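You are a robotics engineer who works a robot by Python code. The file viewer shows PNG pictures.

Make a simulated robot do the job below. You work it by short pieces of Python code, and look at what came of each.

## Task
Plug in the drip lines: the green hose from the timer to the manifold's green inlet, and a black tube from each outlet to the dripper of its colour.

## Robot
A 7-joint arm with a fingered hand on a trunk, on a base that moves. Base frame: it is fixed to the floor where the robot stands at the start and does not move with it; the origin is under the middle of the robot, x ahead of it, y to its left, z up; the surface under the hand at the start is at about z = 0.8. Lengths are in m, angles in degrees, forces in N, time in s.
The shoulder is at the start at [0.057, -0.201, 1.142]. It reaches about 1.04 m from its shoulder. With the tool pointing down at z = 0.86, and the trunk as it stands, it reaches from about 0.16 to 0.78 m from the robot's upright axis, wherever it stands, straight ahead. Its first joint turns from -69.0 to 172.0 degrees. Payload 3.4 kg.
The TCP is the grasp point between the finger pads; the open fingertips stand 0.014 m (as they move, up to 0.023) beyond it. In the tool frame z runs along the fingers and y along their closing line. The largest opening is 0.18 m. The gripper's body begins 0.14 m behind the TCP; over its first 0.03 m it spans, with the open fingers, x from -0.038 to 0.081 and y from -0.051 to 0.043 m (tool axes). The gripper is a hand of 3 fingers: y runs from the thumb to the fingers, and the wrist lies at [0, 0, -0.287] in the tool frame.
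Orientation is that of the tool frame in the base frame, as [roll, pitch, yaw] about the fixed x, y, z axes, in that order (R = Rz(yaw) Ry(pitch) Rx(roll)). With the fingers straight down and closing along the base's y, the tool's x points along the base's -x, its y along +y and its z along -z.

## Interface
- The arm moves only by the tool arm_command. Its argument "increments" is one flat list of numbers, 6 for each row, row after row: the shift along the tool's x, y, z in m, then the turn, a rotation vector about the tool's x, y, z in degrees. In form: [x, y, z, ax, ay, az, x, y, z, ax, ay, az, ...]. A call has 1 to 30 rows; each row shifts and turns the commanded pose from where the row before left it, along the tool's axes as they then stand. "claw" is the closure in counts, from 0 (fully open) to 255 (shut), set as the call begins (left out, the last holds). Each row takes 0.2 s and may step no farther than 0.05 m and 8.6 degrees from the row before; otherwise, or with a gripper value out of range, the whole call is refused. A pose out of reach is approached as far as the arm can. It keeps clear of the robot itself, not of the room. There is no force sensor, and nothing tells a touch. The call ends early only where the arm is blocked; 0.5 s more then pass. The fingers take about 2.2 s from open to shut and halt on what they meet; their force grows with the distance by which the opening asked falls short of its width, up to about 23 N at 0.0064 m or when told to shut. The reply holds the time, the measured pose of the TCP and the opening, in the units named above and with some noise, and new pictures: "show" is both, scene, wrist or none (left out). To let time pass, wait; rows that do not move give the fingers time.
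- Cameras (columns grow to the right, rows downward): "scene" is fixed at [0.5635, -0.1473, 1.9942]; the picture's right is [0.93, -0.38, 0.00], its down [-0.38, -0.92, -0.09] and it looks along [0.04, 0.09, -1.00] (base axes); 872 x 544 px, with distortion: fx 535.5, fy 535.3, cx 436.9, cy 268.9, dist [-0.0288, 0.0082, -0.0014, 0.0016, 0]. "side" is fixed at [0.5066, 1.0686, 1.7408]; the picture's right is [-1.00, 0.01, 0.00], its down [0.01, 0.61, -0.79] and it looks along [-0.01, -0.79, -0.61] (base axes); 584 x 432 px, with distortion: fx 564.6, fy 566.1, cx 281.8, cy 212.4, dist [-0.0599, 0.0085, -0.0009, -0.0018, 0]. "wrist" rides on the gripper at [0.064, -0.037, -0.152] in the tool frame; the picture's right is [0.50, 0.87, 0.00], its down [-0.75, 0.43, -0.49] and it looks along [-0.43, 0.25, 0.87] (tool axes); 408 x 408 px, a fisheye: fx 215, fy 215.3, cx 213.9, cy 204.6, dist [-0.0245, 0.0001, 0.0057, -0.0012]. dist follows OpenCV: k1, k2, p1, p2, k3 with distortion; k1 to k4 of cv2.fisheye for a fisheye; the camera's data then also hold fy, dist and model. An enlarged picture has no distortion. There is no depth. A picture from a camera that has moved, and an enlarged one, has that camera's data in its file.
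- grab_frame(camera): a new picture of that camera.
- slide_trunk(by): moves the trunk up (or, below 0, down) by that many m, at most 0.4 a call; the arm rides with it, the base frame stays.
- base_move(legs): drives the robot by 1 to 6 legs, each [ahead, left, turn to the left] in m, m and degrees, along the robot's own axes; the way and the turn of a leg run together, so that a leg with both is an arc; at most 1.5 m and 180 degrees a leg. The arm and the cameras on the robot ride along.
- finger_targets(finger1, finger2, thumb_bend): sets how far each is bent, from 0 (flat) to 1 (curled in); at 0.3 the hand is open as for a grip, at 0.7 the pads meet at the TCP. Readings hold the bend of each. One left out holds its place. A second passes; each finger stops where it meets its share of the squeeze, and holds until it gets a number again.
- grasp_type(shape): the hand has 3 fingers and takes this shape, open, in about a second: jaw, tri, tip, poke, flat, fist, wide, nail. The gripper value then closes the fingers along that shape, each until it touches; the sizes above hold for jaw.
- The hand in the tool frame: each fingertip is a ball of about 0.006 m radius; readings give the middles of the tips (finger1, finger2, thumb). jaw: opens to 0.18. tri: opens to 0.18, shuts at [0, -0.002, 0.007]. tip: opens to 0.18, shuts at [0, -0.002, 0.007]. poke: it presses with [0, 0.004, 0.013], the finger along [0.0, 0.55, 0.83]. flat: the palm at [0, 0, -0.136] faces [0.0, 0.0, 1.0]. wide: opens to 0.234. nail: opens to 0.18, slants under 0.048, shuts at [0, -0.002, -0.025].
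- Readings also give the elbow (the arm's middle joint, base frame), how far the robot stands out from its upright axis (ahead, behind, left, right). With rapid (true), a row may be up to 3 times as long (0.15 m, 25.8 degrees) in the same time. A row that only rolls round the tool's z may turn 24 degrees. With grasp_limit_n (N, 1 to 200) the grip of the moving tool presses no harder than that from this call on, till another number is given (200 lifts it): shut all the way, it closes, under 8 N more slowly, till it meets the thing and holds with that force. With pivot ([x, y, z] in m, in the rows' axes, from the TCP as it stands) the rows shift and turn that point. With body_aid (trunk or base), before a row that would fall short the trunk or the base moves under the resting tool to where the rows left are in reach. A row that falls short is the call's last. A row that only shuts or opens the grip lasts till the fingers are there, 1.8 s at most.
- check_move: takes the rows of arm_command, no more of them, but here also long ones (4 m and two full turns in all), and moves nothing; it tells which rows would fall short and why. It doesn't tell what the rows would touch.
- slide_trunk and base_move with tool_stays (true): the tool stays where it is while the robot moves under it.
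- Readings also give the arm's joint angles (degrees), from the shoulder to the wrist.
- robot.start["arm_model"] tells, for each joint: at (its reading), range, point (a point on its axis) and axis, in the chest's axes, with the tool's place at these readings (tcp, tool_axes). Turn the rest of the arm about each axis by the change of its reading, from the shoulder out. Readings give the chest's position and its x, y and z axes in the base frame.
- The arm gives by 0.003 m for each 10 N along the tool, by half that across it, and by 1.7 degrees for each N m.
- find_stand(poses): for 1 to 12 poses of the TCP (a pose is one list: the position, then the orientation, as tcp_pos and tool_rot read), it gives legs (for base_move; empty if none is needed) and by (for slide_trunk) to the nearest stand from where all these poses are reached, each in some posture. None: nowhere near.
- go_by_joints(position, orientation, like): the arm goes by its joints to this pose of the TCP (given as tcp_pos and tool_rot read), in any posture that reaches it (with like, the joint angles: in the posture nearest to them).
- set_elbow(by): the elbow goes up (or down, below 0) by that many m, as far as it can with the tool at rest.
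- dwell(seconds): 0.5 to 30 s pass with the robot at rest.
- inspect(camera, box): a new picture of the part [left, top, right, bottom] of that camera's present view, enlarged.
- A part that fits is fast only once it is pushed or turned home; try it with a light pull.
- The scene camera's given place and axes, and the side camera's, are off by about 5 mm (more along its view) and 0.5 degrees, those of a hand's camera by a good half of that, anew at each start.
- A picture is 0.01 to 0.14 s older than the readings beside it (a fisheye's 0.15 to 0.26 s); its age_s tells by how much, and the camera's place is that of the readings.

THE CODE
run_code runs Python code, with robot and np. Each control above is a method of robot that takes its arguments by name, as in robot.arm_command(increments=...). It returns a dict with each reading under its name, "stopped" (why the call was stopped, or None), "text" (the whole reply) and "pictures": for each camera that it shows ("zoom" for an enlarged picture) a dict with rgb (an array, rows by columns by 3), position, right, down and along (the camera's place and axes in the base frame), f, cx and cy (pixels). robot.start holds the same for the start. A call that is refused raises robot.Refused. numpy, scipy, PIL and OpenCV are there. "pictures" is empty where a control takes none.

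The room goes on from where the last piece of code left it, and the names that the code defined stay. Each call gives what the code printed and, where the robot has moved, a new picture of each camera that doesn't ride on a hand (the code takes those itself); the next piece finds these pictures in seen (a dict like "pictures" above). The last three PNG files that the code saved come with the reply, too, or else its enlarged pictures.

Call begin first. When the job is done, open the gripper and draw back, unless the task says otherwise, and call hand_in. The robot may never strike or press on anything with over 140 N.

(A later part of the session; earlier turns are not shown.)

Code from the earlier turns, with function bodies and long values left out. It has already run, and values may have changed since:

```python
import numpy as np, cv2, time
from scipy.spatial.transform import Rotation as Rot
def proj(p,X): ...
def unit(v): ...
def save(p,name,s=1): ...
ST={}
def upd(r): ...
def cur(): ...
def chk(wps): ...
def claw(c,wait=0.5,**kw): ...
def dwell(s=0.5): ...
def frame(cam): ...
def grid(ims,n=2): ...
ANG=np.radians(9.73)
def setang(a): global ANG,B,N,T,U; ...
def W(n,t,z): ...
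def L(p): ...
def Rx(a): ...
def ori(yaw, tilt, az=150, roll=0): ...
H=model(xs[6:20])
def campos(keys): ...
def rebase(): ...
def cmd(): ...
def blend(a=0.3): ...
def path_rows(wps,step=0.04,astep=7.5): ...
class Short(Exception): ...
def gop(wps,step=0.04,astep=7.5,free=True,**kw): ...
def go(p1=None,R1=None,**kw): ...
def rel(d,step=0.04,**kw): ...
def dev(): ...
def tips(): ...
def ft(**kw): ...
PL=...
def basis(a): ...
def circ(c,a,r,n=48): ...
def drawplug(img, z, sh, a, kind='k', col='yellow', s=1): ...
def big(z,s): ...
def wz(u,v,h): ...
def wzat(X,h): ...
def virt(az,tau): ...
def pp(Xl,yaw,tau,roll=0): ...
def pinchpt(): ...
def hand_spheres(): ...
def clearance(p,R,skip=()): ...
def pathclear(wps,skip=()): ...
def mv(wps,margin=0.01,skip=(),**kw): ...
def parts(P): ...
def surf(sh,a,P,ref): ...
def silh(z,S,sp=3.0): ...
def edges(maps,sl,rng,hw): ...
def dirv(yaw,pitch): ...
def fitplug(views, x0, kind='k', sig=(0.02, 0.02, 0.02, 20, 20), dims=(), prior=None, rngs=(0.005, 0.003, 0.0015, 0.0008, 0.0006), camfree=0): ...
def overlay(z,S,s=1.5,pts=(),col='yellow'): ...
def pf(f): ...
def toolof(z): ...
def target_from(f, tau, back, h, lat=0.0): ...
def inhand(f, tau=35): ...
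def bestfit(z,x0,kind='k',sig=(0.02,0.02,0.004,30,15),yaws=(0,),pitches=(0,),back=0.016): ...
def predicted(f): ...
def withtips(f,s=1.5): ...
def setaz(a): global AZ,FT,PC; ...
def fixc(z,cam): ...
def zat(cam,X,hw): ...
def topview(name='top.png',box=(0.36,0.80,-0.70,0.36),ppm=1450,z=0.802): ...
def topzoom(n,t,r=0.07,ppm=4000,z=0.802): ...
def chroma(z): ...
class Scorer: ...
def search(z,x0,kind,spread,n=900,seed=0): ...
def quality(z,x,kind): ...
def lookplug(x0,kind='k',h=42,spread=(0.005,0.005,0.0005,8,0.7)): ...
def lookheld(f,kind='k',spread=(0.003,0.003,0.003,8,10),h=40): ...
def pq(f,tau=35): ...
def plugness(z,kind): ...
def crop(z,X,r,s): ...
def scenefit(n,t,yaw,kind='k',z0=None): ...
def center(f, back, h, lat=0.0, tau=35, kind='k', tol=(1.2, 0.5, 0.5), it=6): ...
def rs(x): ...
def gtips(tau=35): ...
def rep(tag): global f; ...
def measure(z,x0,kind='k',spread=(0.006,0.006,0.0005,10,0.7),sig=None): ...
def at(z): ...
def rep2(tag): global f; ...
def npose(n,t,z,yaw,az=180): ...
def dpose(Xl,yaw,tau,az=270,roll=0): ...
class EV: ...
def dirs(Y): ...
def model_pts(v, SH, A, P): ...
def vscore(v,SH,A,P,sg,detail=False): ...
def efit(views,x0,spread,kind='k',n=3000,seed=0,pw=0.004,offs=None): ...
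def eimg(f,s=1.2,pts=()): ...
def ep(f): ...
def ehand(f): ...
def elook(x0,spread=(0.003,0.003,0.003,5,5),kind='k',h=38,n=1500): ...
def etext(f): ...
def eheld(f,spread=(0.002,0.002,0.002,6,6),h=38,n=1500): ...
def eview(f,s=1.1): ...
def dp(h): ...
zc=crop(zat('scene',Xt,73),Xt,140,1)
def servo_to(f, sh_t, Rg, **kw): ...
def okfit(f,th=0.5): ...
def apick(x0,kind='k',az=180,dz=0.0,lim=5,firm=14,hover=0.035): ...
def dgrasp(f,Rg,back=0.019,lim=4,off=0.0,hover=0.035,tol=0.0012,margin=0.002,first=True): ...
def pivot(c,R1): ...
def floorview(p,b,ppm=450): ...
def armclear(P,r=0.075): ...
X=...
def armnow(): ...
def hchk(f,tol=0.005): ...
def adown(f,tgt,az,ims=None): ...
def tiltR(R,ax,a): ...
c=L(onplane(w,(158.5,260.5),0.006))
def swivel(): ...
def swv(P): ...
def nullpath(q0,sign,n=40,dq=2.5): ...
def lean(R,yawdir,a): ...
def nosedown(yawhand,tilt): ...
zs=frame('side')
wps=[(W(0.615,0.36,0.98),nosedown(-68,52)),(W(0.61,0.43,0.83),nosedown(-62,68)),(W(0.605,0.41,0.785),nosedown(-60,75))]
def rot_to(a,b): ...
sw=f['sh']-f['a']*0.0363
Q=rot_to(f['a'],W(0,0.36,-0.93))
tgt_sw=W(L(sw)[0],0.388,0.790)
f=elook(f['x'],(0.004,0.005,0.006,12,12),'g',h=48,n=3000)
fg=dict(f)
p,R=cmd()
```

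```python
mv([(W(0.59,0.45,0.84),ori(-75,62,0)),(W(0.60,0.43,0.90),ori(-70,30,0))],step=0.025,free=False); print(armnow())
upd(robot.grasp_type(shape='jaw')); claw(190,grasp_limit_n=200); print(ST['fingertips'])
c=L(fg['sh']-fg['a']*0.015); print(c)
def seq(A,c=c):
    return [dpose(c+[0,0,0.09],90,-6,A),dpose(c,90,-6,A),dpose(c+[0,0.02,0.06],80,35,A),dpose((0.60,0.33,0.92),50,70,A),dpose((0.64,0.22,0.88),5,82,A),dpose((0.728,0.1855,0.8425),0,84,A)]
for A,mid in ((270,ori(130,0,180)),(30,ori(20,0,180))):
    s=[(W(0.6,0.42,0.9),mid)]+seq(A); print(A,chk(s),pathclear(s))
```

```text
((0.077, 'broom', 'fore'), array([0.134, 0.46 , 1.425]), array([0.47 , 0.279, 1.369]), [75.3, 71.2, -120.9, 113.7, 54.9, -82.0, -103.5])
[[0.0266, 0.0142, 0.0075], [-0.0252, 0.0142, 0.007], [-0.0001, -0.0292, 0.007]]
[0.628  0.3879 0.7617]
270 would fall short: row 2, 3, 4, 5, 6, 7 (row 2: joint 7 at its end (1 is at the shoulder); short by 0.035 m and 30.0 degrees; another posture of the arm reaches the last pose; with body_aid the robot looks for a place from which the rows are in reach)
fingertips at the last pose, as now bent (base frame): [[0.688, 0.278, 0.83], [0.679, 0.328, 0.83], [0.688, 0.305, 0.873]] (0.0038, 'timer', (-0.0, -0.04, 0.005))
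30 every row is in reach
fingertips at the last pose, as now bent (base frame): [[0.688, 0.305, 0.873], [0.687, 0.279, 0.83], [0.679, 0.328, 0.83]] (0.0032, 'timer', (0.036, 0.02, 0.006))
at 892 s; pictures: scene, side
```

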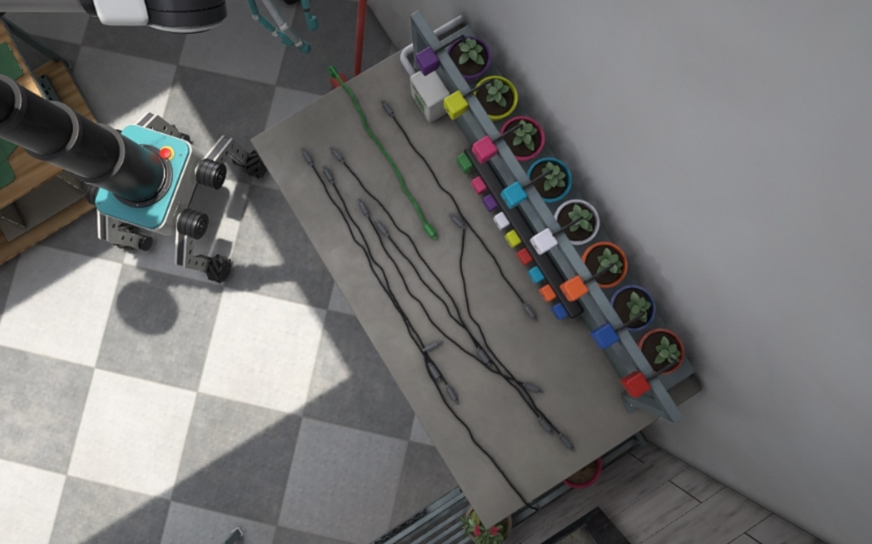

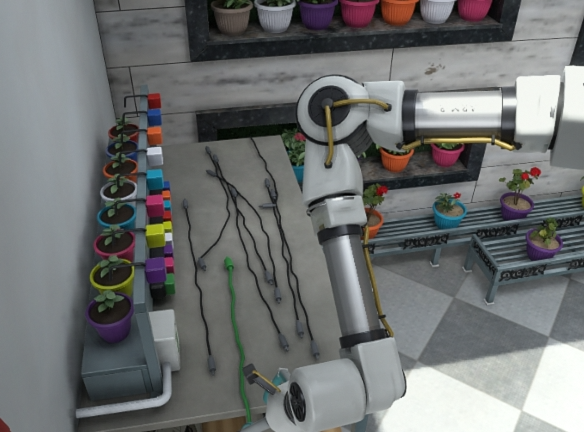

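```python
mv((W(0.6,0.42,0.92),ori(20,0,180)),free=False)
r=upd(robot.slide_trunk(by=-0.13,tool_stays=True)); rebase(); print(r['stopped'],L(cur()[0]),armnow())
Rg=dpose(c,90,-6,30)[1]
mv(dpose(c+[0,0,0.09],90,-6,30)); dwell(); print(armnow())
f=elook(fg['x'],(0.003,0.003,0.003,5,5),'g',h=42,n=2500); etext(f); ims=[eview(f)]
tg=lambda f,back=0.0145: np.array([0,0,0.007])+Rg.T@f['a']*back
servo_to(f,tg(f)+[0,0,0.035],Rg,margin=0.002,step=0.02); dwell(); f=elook(f['x'],(0.002,0.002,0.003,4,4),'g',h=42); etext(f); ims.append(eview(f))
save(grid(ims),'a.png',1.2); save(frame('wrist'),'b.png',2)
```

```text
None [0.5982 0.4159 0.9216] ((0.094, 'broom', 'fore'), array([0.134, 0.462, 1.296]), array([0.358, 0.147, 1.293]), [84.0, 99.4, -98.3, 123.1, 82.2, -77.3, -45.4])
((0.078, 'broom', 'fore'), array([0.135, 0.463, 1.296]), array([0.389, 0.172, 1.286]), [75.8, 93.4, -100.2, 113.9, 77.0, -71.8, 33.6])
 tool: sh [ 10.7   4.  110.3] a [0.091 0.056 0.994] | x [  0.6253   0.3898   0.7447  80.3635 -89.4028] [(0.73, 0.91, 1.0)] [0.7 0.2 0.3]
 tool: sh [ 0.7  1.5 56.2] a [0.091 0.053 0.994] | x [  0.626    0.3909   0.7453  29.3563 -89.7209] [(0.73, 0.91, 1.0)] [ 0.4  0.9 -0.9]
at 903 s; pictures: scene, side, a.png, b.png
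```

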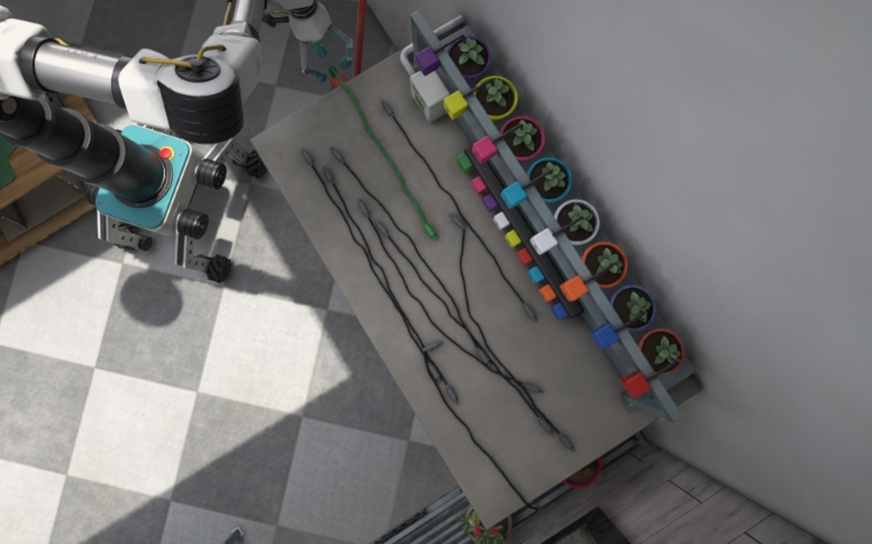

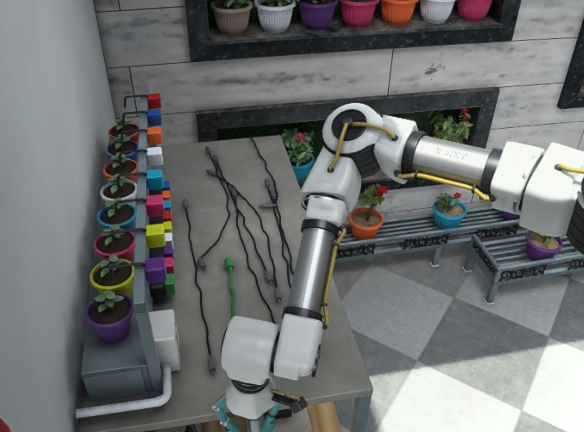

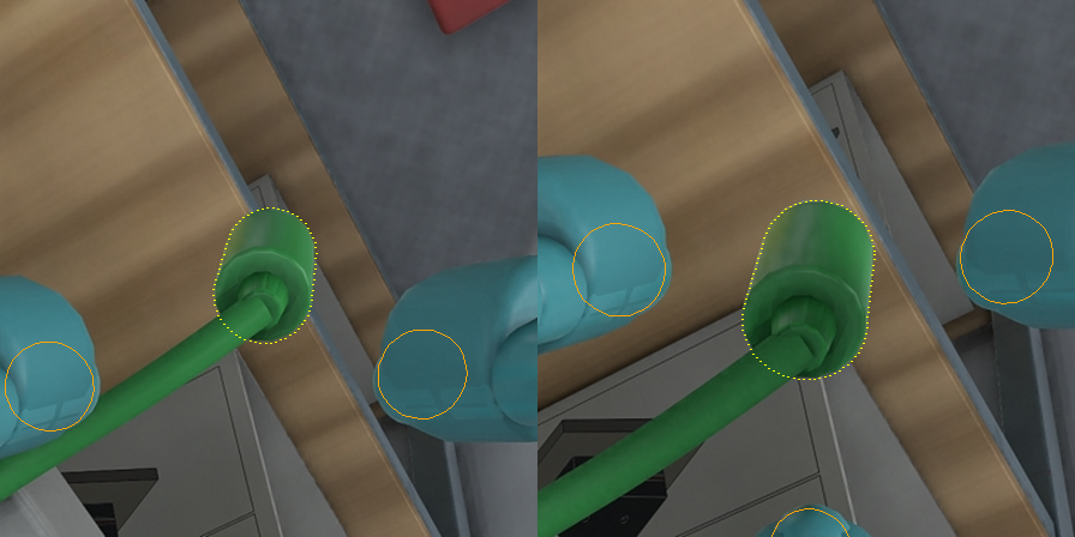

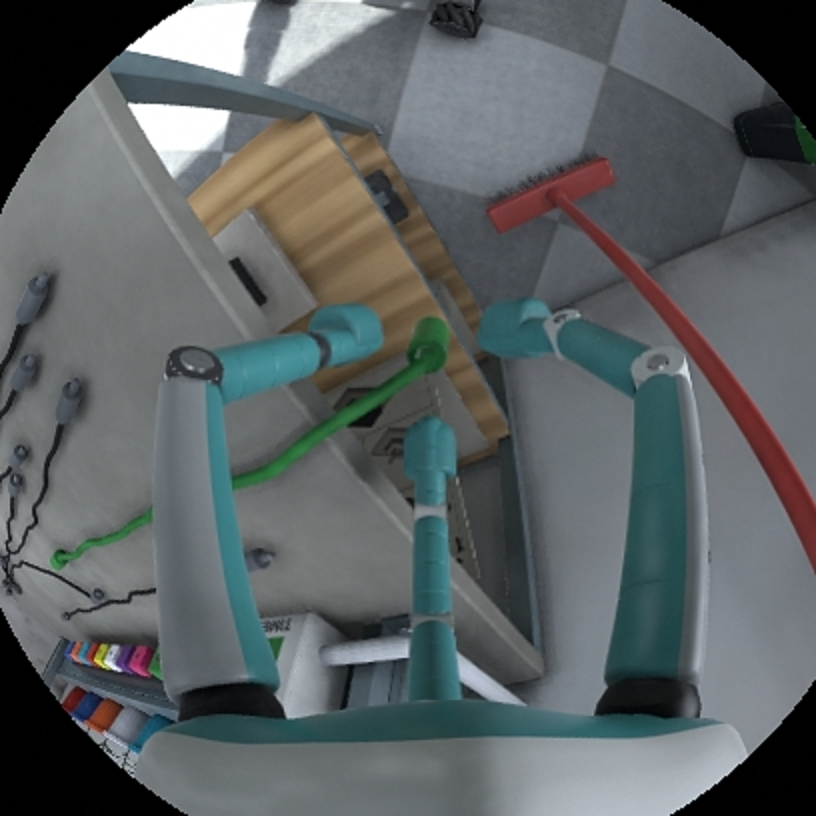

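```python
f,ims=dgrasp(f,Rg,back=0.0155,lim=4,first=False)
claw(255,grasp_limit_n=12); f=eheld(f,(0.002,0.002,0.002,6,6),h=42); etext(f); print(ST['fingertips']); ims.append(eview(f))
save(grid(ims,3),'a.png')
```

```text
tool: sh [ 0.9  0.  24.1] a [0.09  0.051 0.995] | x [  0.626    0.3897   0.7459 -42.3196 -89.9521] [(0.7, 0.88, 1.0)] [1.  2.4 0.6]
 tool: sh [ 0.7  4.7 23.7] a [0.11  0.095 0.989] | x [  0.6302   0.3918   0.7458  53.6462 -87.2424] [(0.57, 0.78, 0.68)] [1.  2.4 0.3]
  held [[0.0128, 0.0079, 0.007], [-0.0117, 0.0079, 0.0072], [0.0002, -0.0114, 0.0071]]
 tool: sh [ 0.4  4.6 22.6] a [0.087 0.06  0.994] | x [  0.6301   0.3918   0.7469   8.4961 -89.4582] [(0.54, 0.82, 0.63)] [1.  2.4 0.3]
[[0.0119, 0.0074, 0.0075], [-0.0117, 0.0079, 0.0072], [-0.0008, -0.0102, 0.0062]]
at 909 s; pictures: scene, side, a.png
```

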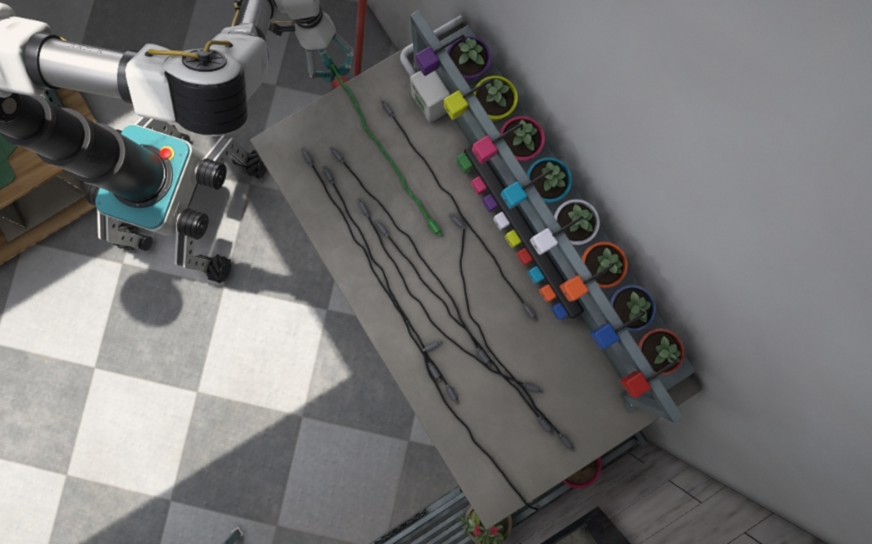

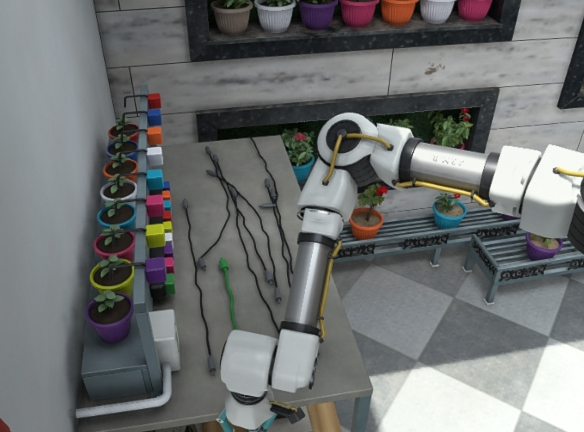

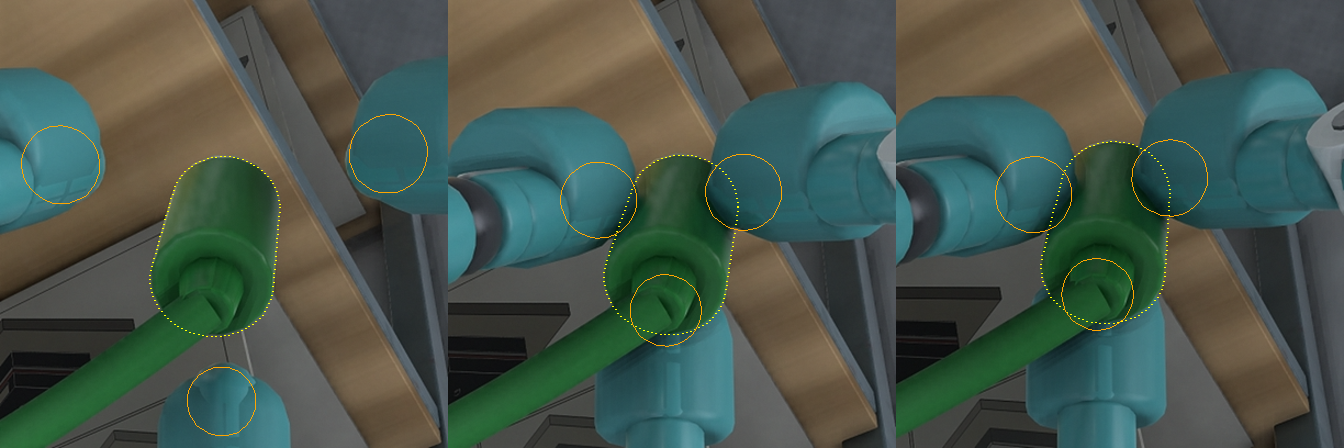

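```python
def hchk2(f,tol=0.005):
    s0=f['sh_t'].copy(); f=eheld(f,(0.0015,0.0015,0.002,5,5),h=42,n=800); etext(f); print('   ',ST['fingertips'])
    T_=np.array(ST['fingertips']); 
    if np.linalg.norm(T_[0,:2]-T_[2,:2])<0.0145 or np.linalg.norm(f['sh_t']-s0)>tol: save(eview(f,1.5),'bad.png'); save(frame('wrist'),'b.png',2); raise Short('grip changed')
    return f
ims=[]
for wp in (dpose(c+[0,0.005,0.03],88,15,30),dpose(c+[-0.005,0.0,0.075],80,40,30),dpose((0.61,0.33,0.90),60,62,30)):
    mv(wp,step=0.012,astep=4,free=False,margin=0.004); f=hchk2(f); ims.append(eview(f))
print(armnow()); save(grid(ims,3),'a.png')
```

```text
tool: sh [ 0.6  4.7 22.3] a [0.079 0.061 0.995] | x [  0.6317   0.4011   0.777   85.5291 -69.0199] [(0.57, 0.83, 0.58)] [-0.4  1.2  0.6]
    [[0.0119, 0.0074, 0.0075], [-0.0117, 0.0079, 0.0072], [-0.0008, -0.0102, 0.0062]]
 tool: sh [ 0.5  4.7 22.5] a [0.096 0.038 0.995] | x [  0.6273   0.4013   0.8252  81.4656 -44.0335] [(0.56, 0.83, 0.61)] [-0.3  0.4  0.3]
    [[0.0119, 0.0074, 0.0075], [-0.0117, 0.0079, 0.0072], [-0.0008, -0.0102, 0.0062]]
 tool: sh [ 0.2  4.8 22.5] a [0.058 0.055 0.997] | x [  0.6192   0.3414   0.8941  59.0165 -23.4202] [(0.59, 0.67, 0.59)] [-0.4  1.4 -0.9]
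    [[0.0119, 0.0074, 0.0075], [-0.0117, 0.0079, 0.0072], [0.0, -0.0106, 0.007]]
((0.167, 'table', 'fore'), array([0.134, 0.46 , 1.296]), array([0.166, 0.081, 1.228]), [103.0, 130.3, -122.0, 99.4, 148.5, -42.8, -30.9])
at 915 s; pictures: scene, side, a.png
```

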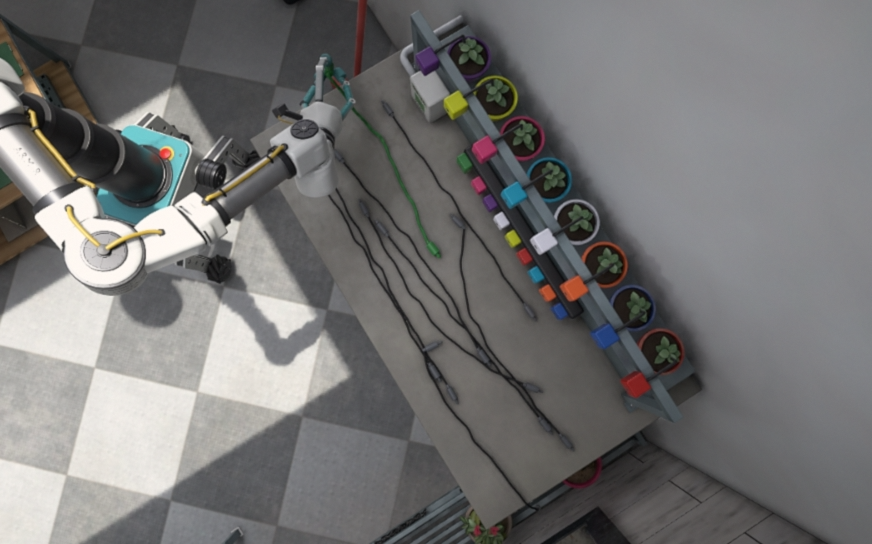

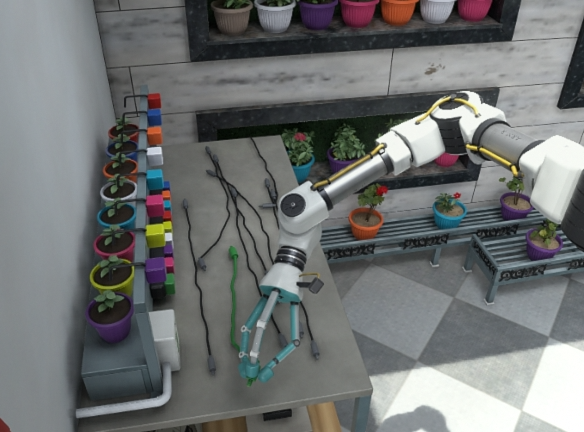

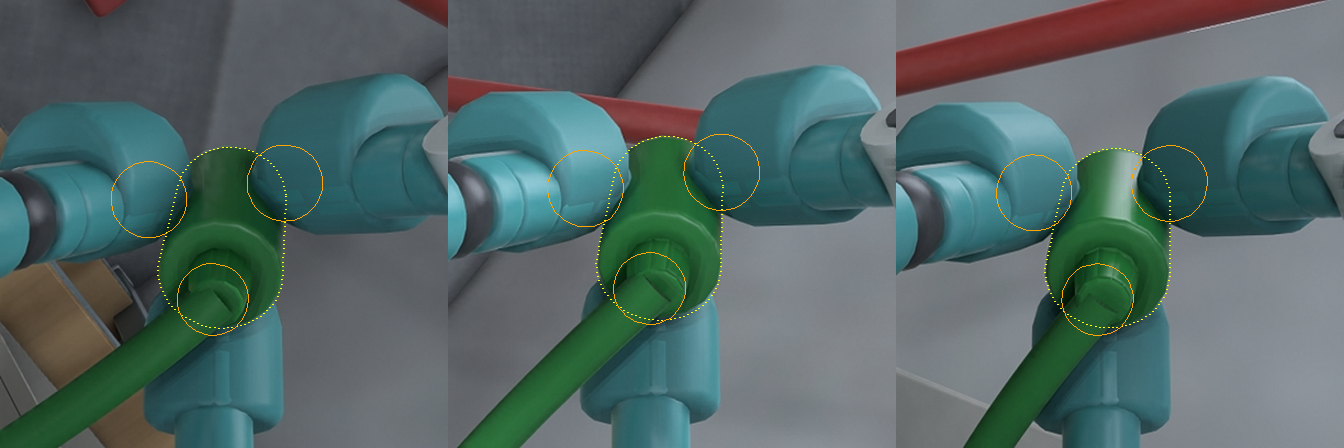

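```python
def ipose(f,hole,gap,A,dt=0,dz=0,tiltmax=85.0,roll=0):
    # tool pose with the plug along +n and its barb tip gap short of the socket face
    R=ori(0,90,A); R=rot_to(R@f['a_t'],N)@R; R=tiltR(R,N,roll)
    tl=np.degrees(np.arccos(-R[2,2]))
    if tl>tiltmax: R=tiltR(R,-T,tiltmax-tl)
    tip=f['sh_t']+f['a_t']*PL[f['kind']]['Ln']
    return H[hole]+B@np.array([-gap,dt,dz])-R@tip,R
print(L(H['timer']))
wp=ipose(f,'timer',0.03,30); print(L(wp[0]),L(wp[1][:,2]))
mv([dpose((0.64,0.24,0.89),25,76,30),(wp[0]+U*0.015,wp[1])],step=0.012,astep=4,free=False,margin=0.004); f=hchk2(f)
mv(wp,step=0.008,free=False,margin=0.002); dwell(); f=hchk2(f); print(armnow(),clearance(*cmd()))
X=f['sh']
zs=zat('side',X,49); zc=zat('scene',X,73); zw=wzat(H['timer'],42)
def mark(z,pts,s=1,col=(255,0,0)):
    im=big(z,s).copy()
    for P_ in pts:
        u=(proj(z,P_)+0.5)*s-0.5
        for q in np.atleast_2d(u): cv2.circle(im,(int(round(q[0]*8)),int(round(q[1]*8))),6,col,-1,cv2.LINE_AA,3)
    return im
ring=circ(H['timer'],N,0.0046,16)
save(grid([mark(zs,[ring]),mark(zc,[ring]),mark(zw,[ring],1.3),eview(f)]),'a.png')
```

```text
[0.7461 0.1855 0.8425]
[0.6816 0.1891 0.842 ] [ 0.996   0.019  -0.0872]
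would fall short: row 2 (row 2: joint 2, 5 at its end (1 is at the shoulder); short by 0.075 m and 26.0 degrees; another posture of the arm reaches the last pose; with body_aid the robot looks for a place from which the rows are in reach)
fingertips at the last pose, as now bent (base frame): [[0.647, 0.304, 0.871], [0.648, 0.292, 0.85], [0.644, 0.314, 0.851]]
Traceback (most recent call last):
  File "code138", line 11, in <module>
    mv([dpose((0.64,0.24,0.89),25,76,30),(wp[0]+U*0.015,wp[1])],step=0.012,astep=4,free=False,margin=0.004); f=hchk2(f)
    ~~^^^^^^^^^^^^^^^^^^^^^^^^^^^^^^^^^^^^^^^^^^^^^^^^^^^^^^^^^^^^^^^^^^^^^^^^^^^^^^^^^^^^^^^^^^^^^^^^^^^^^
Short
at 915 s; pictures: scene, side
```

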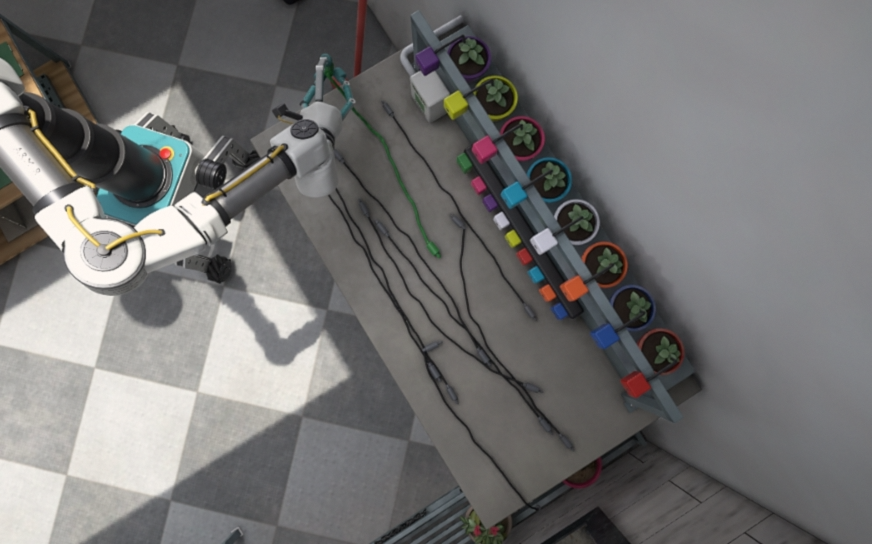

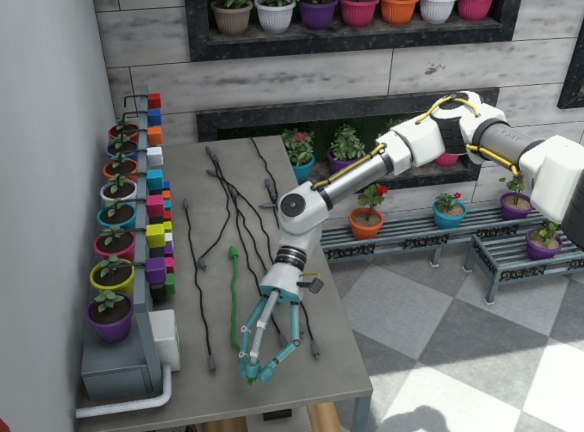

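```python
def basepose():
    x,y,h=ST['robot x, y, heading']; p=L([x,y,0]); return np.array([p[0],p[1],h-np.degrees(ANG)])
def baseto(n,t,h=None,stay=True):
    b=basepose(); a=np.radians(b[2]); d=np.array([n,t])-b[:2]
    legs=[[d[0]*np.cos(a)+d[1]*np.sin(a),-d[0]*np.sin(a)+d[1]*np.cos(a),0]] if np.linalg.norm(d)>0.003 else []
    if h is not None and abs(h-b[2])>0.5: legs.append([0,0,h-b[2]])
    p0=cur()[0]
    r=upd(robot.base_move(legs=[[float(v) for v in l] for l in legs],tool_stays=stay)); rebase(); print(' base',basepose().round(3),r['stopped'],'tool moved',L(cur()[0]-p0).round(4))
    return r
r=baseto(-0.03,0.38); print(armnow()); f=hchk2(f)
r=baseto(basepose()[0],basepose()[1],0); print(armnow()); f=hchk2(f)
print(chk([dpose((0.64,0.24,0.89),25,76,30),(wp[0]+U*0.015,wp[1]),wp]))
```

```text
base [-0.024  0.381 39.687] None tool moved [-0.0005 -0.0005  0.0003]
((0.168, 'table', 'fore'), array([0.123, 0.233, 1.297]), array([ 0.294, -0.113,  1.269]), [94.4, 107.7, -126.9, 120.7, 147.9, -1.7, -18.5])
 tool: sh [-0.6  3.8 22.8] a [0.03  0.019 0.999] | x [  0.6175   0.343    0.8914  60.2183 -25.9711] [(0.54, 0.72, 0.59)] [0. 0. 0.]
    [[0.0119, 0.0074, 0.0075], [-0.0117, 0.0079, 0.0072], [0.0, -0.0106, 0.007]]
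 base [-0.029  0.379 32.687] None tool moved [ 0.0008  0.0013 -0.002 ]
((0.166, 'table', 'fore'), array([0.103, 0.216, 1.297]), array([ 0.299, -0.116,  1.267]), [104.3, 96.3, -136.4, 118.3, 147.8, -0.3, -16.5])
 tool: sh [-0.6  4.  23.5] a [0.029 0.026 0.999] | x [  0.621    0.3435   0.8903  59.8699 -25.6206] [(0.56, 0.71, 0.6)] [0. 0. 0.]
    [[0.0119, 0.0074, 0.0075], [-0.0117, 0.0079, 0.0072], [0.0, -0.0106, 0.007]]
every row is in reach
fingertips at the last pose, as now bent (base frame): [[0.646, 0.303, 0.858], [0.646, 0.29, 0.837], [0.642, 0.312, 0.838]]
at 923 s; pictures: scene, side, 1864_zoom.png, 1867_zoom.png
```

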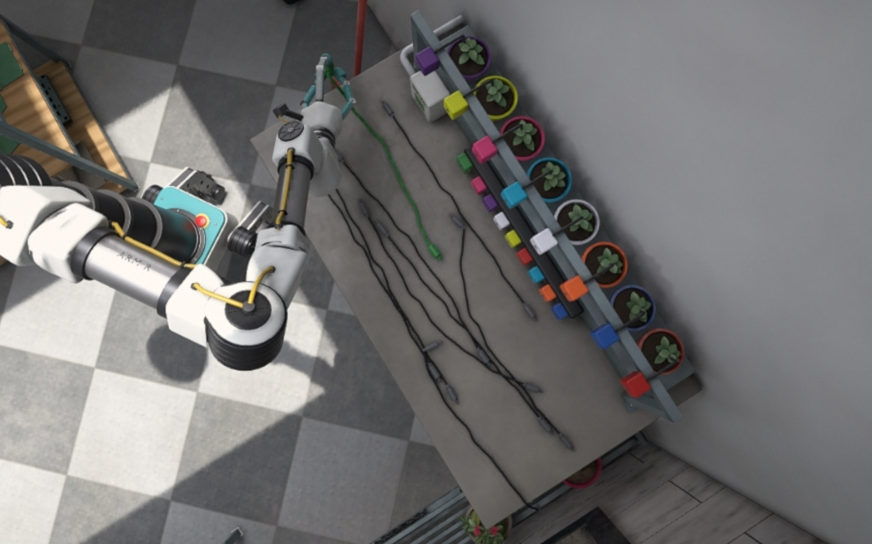

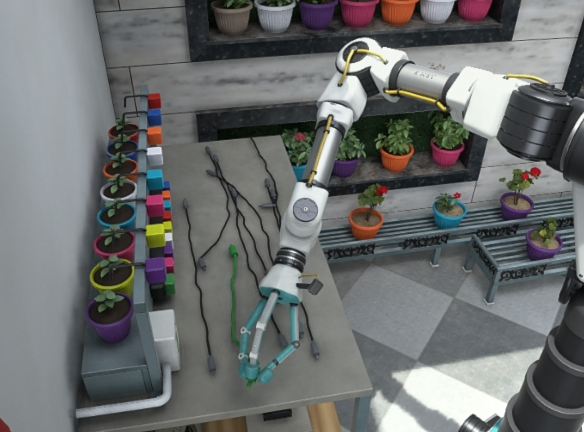

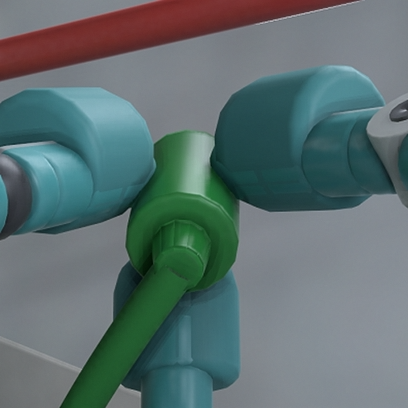

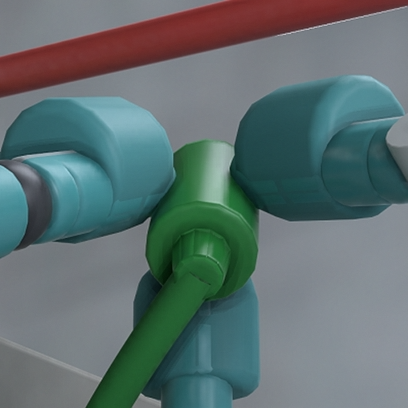

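```python
mv(dpose((0.64,0.24,0.89),25,76,30),step=0.012,astep=3,free=False,margin=0.004); print(armnow()); f=hchk2(f)
r=baseto(basepose()[0],basepose()[1],0); print(armnow()); f=hchk2(f)
wp=ipose(f,'timer',0.03,30)
print(chk([(wp[0]+U*0.015,wp[1]),wp,ipose(f,'timer',-0.015,30)]))
```

```text
((0.094, 'table', 'fore'), array([0.104, 0.216, 1.294]), array([ 0.34 , -0.088,  1.266]), [91.1, 87.4, -146.5, 126.5, 131.3, 61.0, 10.1])
 tool: sh [-0.4  4.7 24. ] a [0.07  0.037 0.997] | x [ 0.6565  0.2438  0.888  25.0787 -9.8537] [(0.56, 0.86, 0.63)] [-2.2 -0.6  1.5]
    [[0.0119, 0.0074, 0.0075], [-0.0117, 0.0079, 0.0072], [-0.0005, -0.0104, 0.006]]
 base [-0.024  0.381 -0.013] None tool moved [ 0.0001 -0.0025  0.    ]
((0.092, 'table', 'fore'), array([-0.004,  0.173,  1.292]), array([ 0.279, -0.086,  1.25 ]), [87.0, 45.6, -133.2, 112.2, 140.6, 52.5, 10.4])
 tool: sh [-0.   5.2 23.4] a [0.045 0.054 0.998] | x [  0.6539   0.2405   0.8886  23.2607 -10.0717] [(0.59, 0.83, 0.61)] [0. 0. 0.]
    [[0.0131, 0.0069, 0.0075], [-0.0117, 0.0079, 0.0072], [-0.0003, -0.0092, 0.0058]]
every row is in reach
fingertips at the last pose, as now bent (base frame): [[0.69, 0.313, 0.857], [0.691, 0.301, 0.835], [0.686, 0.32, 0.837]]
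at 932 s; pictures: scene, side, 1873_zoom.png, 1876_zoom.png
```

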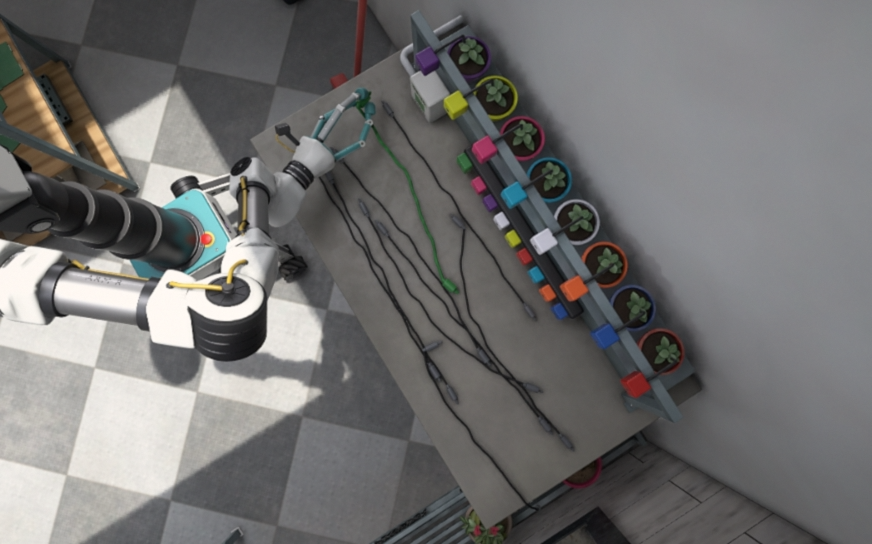

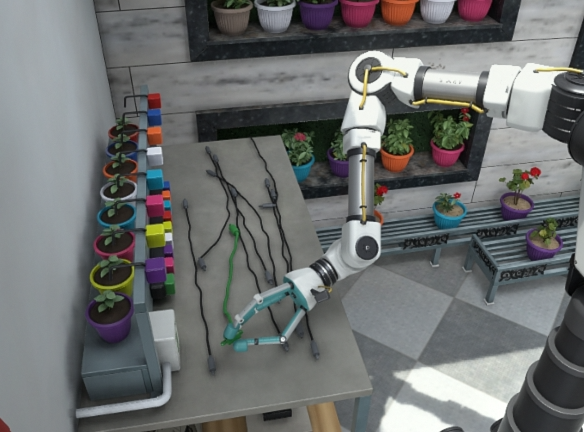

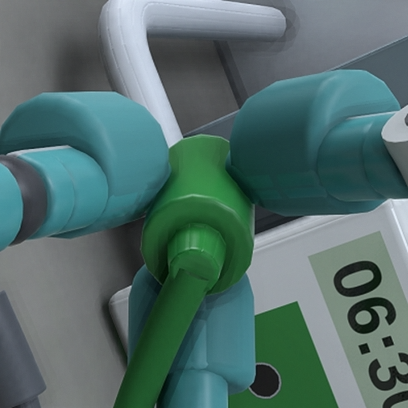

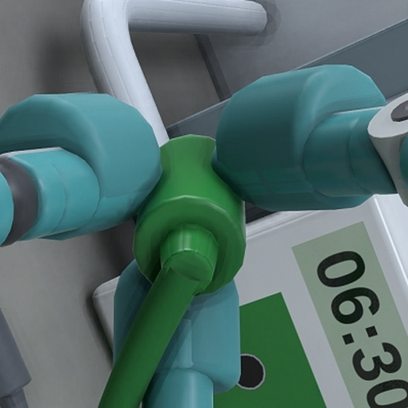

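```python
mv([(wp[0]+U*0.015,wp[1]),wp],step=0.01,astep=3,free=False,margin=0.002); dwell(); f=hchk2(f); print(armnow(),clearance(*cmd()))
X=f['sh']
zs=zat('side',X,49); zc=zat('scene',X,73); zw=wzat(H['timer'],42)
def mark(z,pts,s=1,col=(255,0,0)):
    im=big(z,s).copy()
    for P_ in pts:
        u=(proj(z,P_)+0.5)*s-0.5
        for q in np.atleast_2d(u): cv2.circle(im,(int(round(q[0]*8)),int(round(q[1]*8))),6,col,-1,cv2.LINE_AA,3)
    return im
ring=circ(H['timer'],N,0.0046,16)
save(grid([mark(zs,[ring],1.3),mark(zc,[ring]),mark(zw,[ring],1.3),eview(f)]),'a.png')
```

```text
tool: sh [-6.   9.  22.2] a [-0.225  0.212  0.951] | x [  0.7033   0.1824   0.8377 -16.2146 -10.0574] [(0.56, 1.0, 1.0)] [ 0.5  0.4 -0.6]
    [[0.0121, 0.0058, 0.0072], [-0.0117, 0.0079, 0.0072], [-0.0003, -0.0092, 0.0058]]
Traceback (most recent call last):
  File "code141", line 2, in <module>
    mv([(wp[0]+U*0.015,wp[1]),wp],step=0.01,astep=3,free=False,margin=0.002); dwell(); f=hchk2(f); print(armnow(),clearance(*cmd()))
                                                                                         ~~~~~^^^
  File "code137", line 5, in hchk2
    if np.linalg.norm(T_[0,:2]-T_[2,:2])<0.0145 or np.linalg.norm(f['sh_t']-s0)>tol: save(eview(f,1.5),'bad.png'); save(frame('wrist'),'b.png',2); raise Short('grip changed')
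                                                                                                                                                   ^^^^^^^^^^^^^^^^^^^^^^^^^^^
Short: grip changed
at 936 s; pictures: scene, side, bad.png, b.png
```

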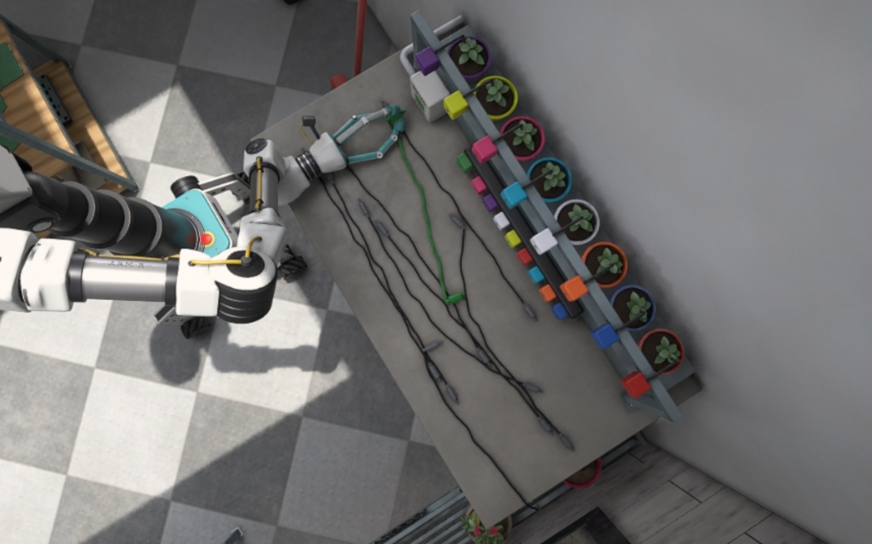

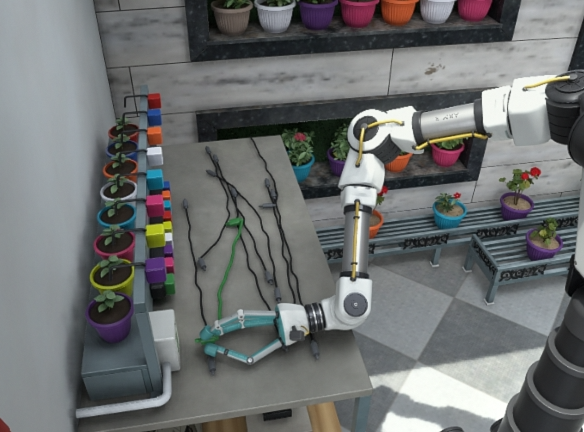

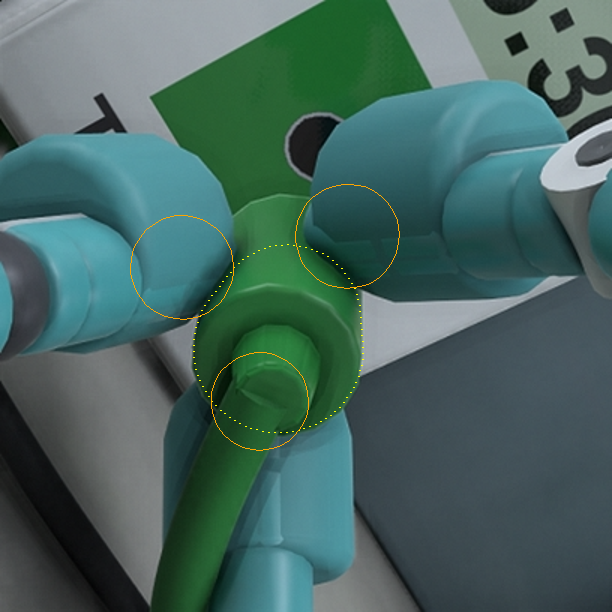

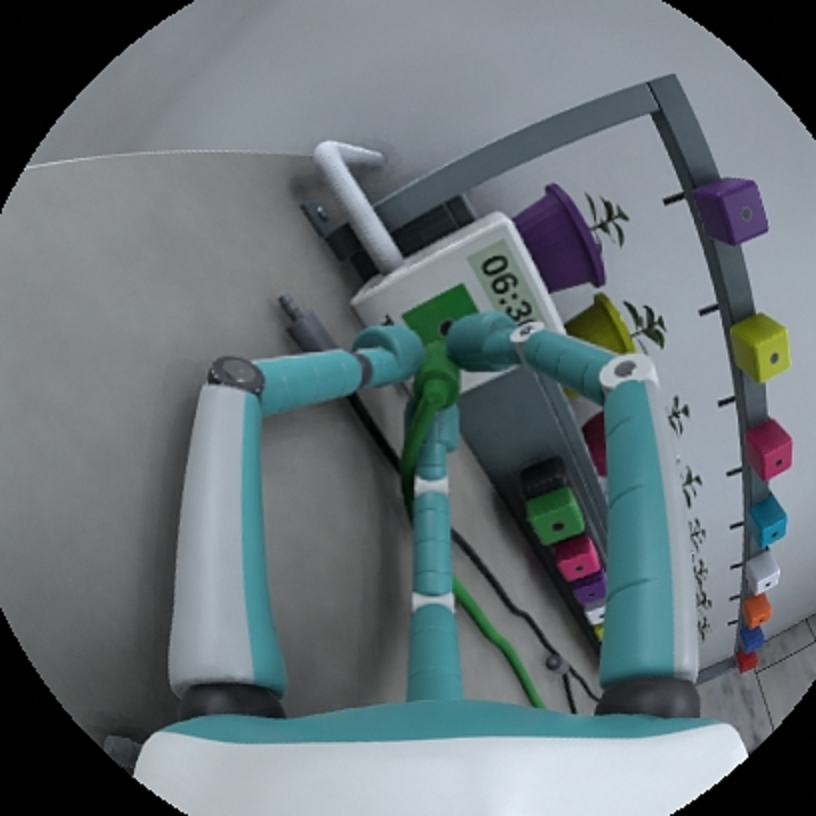

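```python
def mark(z,pts,s=1,col=(255,0,0)):
    im=big(z,s).copy()
    for P_ in pts:
        u=(proj(z,P_)+0.5)*s-0.5
        for q in np.atleast_2d(u): cv2.circle(im,(int(round(q[0]*8)),int(round(q[1]*8))),6,col,-1,cv2.LINE_AA,3)
    return im
p,R=cur(); X=p+R@f['sh_t']
zs=zat('side',X,49); zc=zat('scene',X,73)
ring=circ(H['timer'],N,0.0046,16)
vs=crop(zs,X,100,1); vc=crop(zc,X,140,1)
g=efit([vs,vc],np.r_[L(X),0,0],(0.003,0.003,0.003,6,6),'g'); ep(g)
print('tool',(R.T@(g['sh']-p)*1000).round(1),(R.T@g['a']).round(3))
save(grid([mark(zs,[ring],1.4),mark(zc,[ring])]+eimg(g,2.5)),'a.png')
```

```text
efit [ 0.7001  0.1892  0.8391 -0.7541 -2.0427] 0.852 [(0.5, 0.77, 0.39), (0.54, 0.78, 0.59)]
tool [-1.2  0.5 19. ] [0.029 0.06  0.998]
at 936 s; pictures: a.png
```

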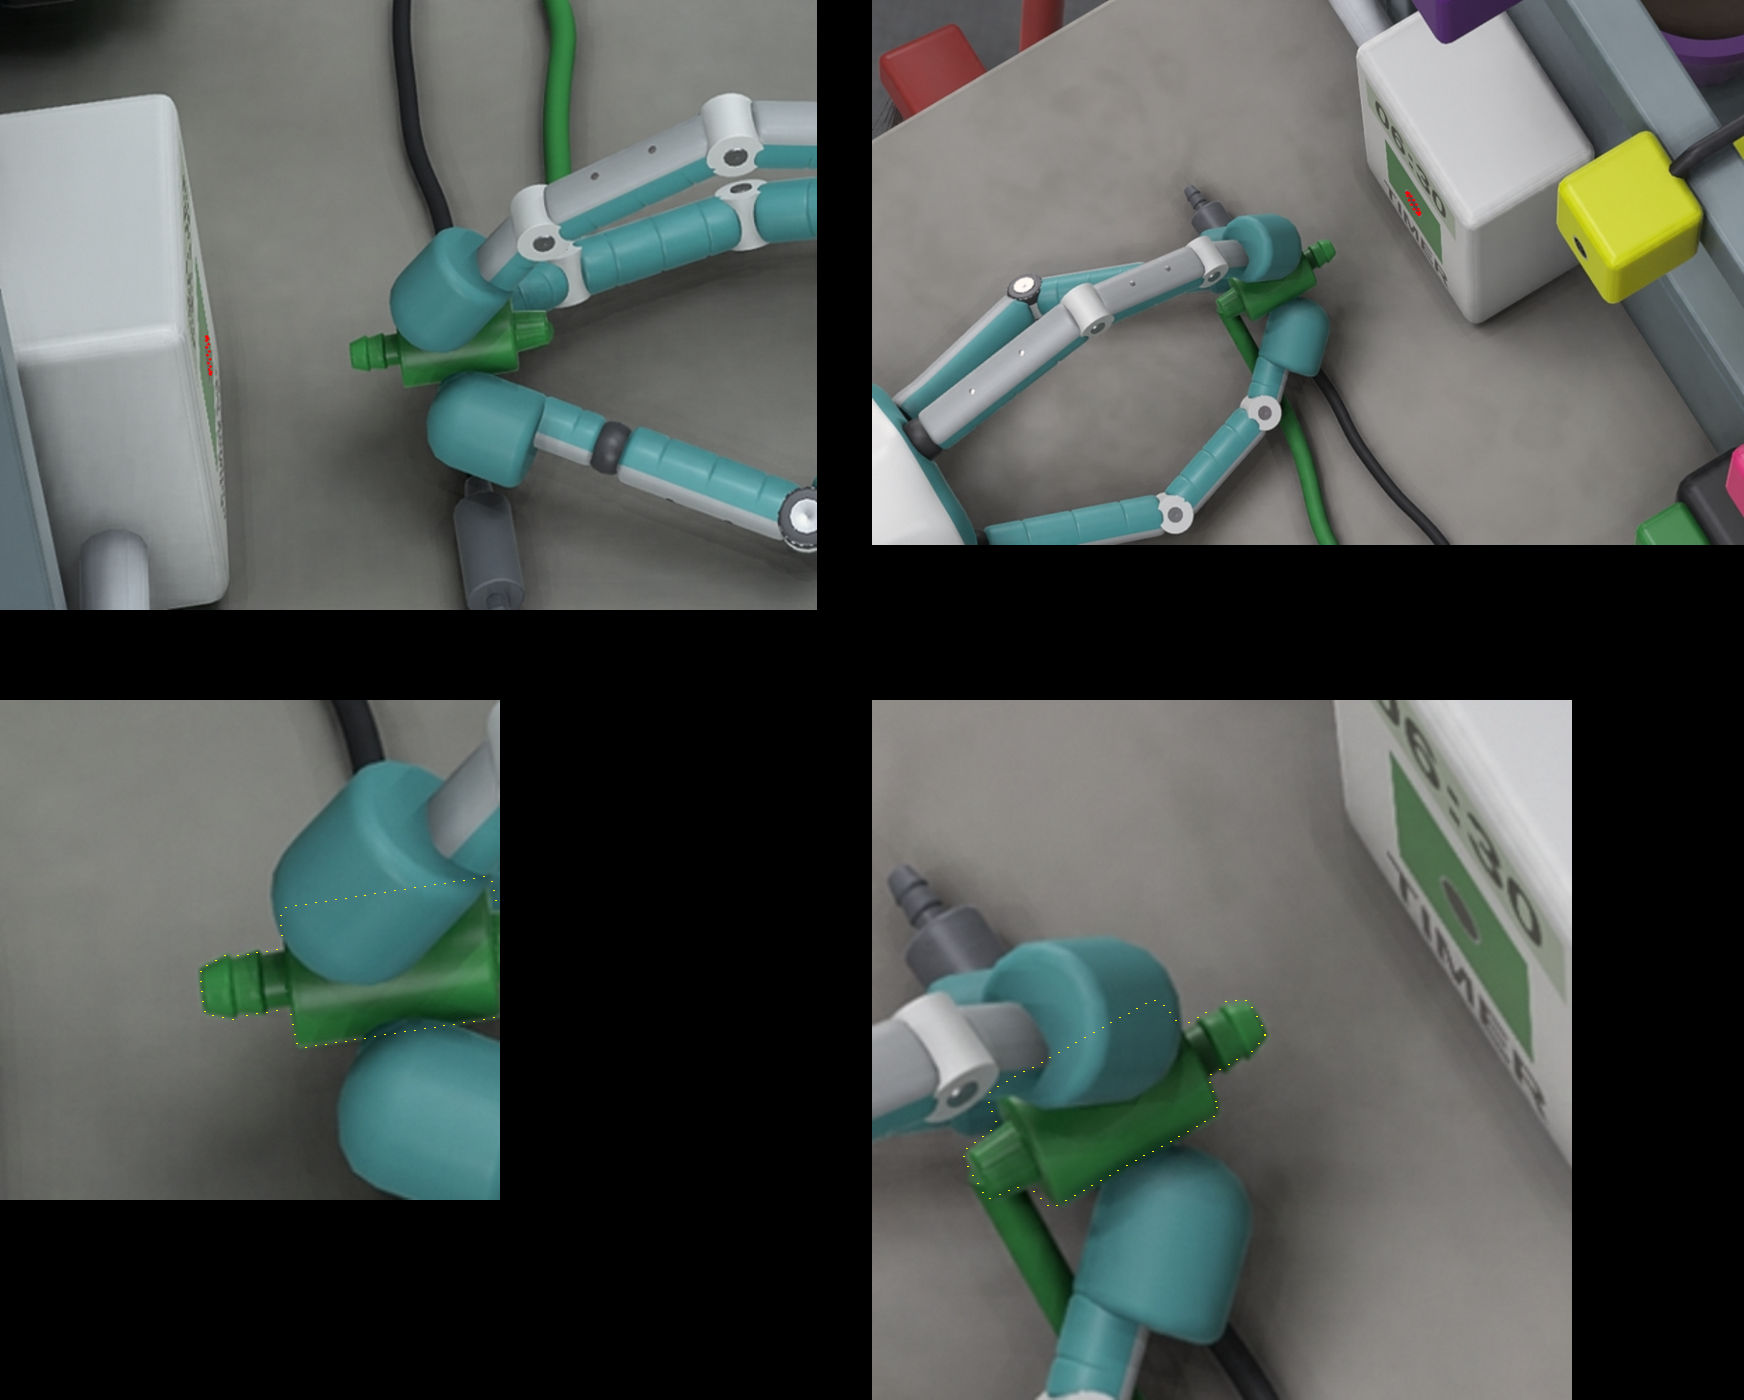

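```python
def sfit(g,hole,spread=(0.0015,0.0015,0.0015,3,3),n=1200,show=False):
    # plug pose from the two fixed cameras; g['st'],g['at'] = last in-hand estimate
    p,R=cur(); X=p+R@g['st']; a=L(R@g['at']); kind=g['kind']
    zs=zat('side',X,49); zc=zat('scene',X,73)
    ks=0.0049*1.0/np.linalg.norm(X-zs['position'])
    vs=crop(zs,X-R@g['at']*0.008,130,1); vc=crop(zc,X-R@g['at']*0.008,130,1)
    x0=np.r_[L(X),np.degrees(np.arctan2(a[1],a[0])),np.degrees(np.arcsin(a[2]))]
    h=efit([vs,vc],x0,spread,kind,n=n); h['st']=R.T@(h['sh']-p); h['at']=R.T@h['a']; h['zs']=zs; h['zc']=zc
    h['tip']=L(h['sh']+h['a']*PL[kind]['Ln']-H[hole]); h['she']=L(h['sh']-H[hole])
    print('  tip',(h['tip']*1000).round(1),'sh',(h['she']*1000).round(1),'ang',h['x'][3:].round(1),'tool',(h['st']*1000).round(1),h['q'],'dev',dev())
    return h
def simg(h,hole,s=2):
    r=0.0046 if h['kind']=='g' else 0.0034
    ims=eimg(h,s); out=[]
    for im,z in zip(ims,h['views']):
        im=im.copy()
        for q in (proj(z,circ(H[hole],N,r,13))+0.5)*s-0.5: cv2.circle(im,(int(q[0]*8),int(q[1]*8)),7,(255,0,0),-1,cv2.LINE_AA,3)
        out.append(im)
    return out
def salign(h,gap,rot=True,tiltmax=86.5,**kw):
    p,R=cmd(); pm,Rm=cur(); tip=pm+Rm@(h['st']+h['at']*PL[h['kind']]['Ln']); Q=np.eye(3)
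    if rot:
        Q=rot_to(h['a'],N); tl=np.degrees(np.arccos(-(Q@R)[2,2]))
        if tl>tiltmax: Q=tiltR(Q,-T,tiltmax-tl)
    d=B@(np.array([-gap,0,0])-h['tip'])
    return mv((tip+Q@(p-tip)+d,Q@R),free=False,**{**dict(margin=-0.01,step=0.006),**kw})
g['st']=R.T@(g['sh']-p); g['at']=R.T@g['a']
g=sfit(g,'timer')
salign(g,0.012); dwell(); g=sfit(g,'timer')
salign(g,0.004,rot=False); dwell(); g=sfit(g,'timer'); print(ST['fingertips'],clearance(*cmd()))
save(grid(simg(g,'timer',2.5)),'a.png')
```

```text
tip [-34.2   3.5  -3.8] sh [-46.    3.6  -3.4] ang [-0.7 -2. ] tool [-1.2  0.6 19. ] [(0.56, 0.77, 0.55), (0.55, 0.78, 0.59)] dev [ 0.5  0.4 -0.6]
  tip [-12.9  -1.2   0.2] sh [-24.7  -1.1   0.3] ang [-0.4 -0.5] tool [-2.5  0.9 19.8] [(0.56, 0.76, 0.55), (0.55, 0.78, 0.59)] dev [-1.1  0.3  0.6]
  tip [-3.8 -0.7  0.5] sh [-15.6  -0.6   0.5] ang [-0.4 -0.1] tool [-3.  1. 20.] [(0.57, 0.76, 0.55), (0.55, 0.78, 0.59)] dev [-1.1 -0.1  1.4]
[[0.0121, 0.0058, 0.0072], [-0.0117, 0.0079, 0.0072], [-0.0003, -0.0092, 0.0058]] (-0.0042, 'table', (0.0, 0.0, -0.342))
at 939 s; pictures: scene, side, a.png
```

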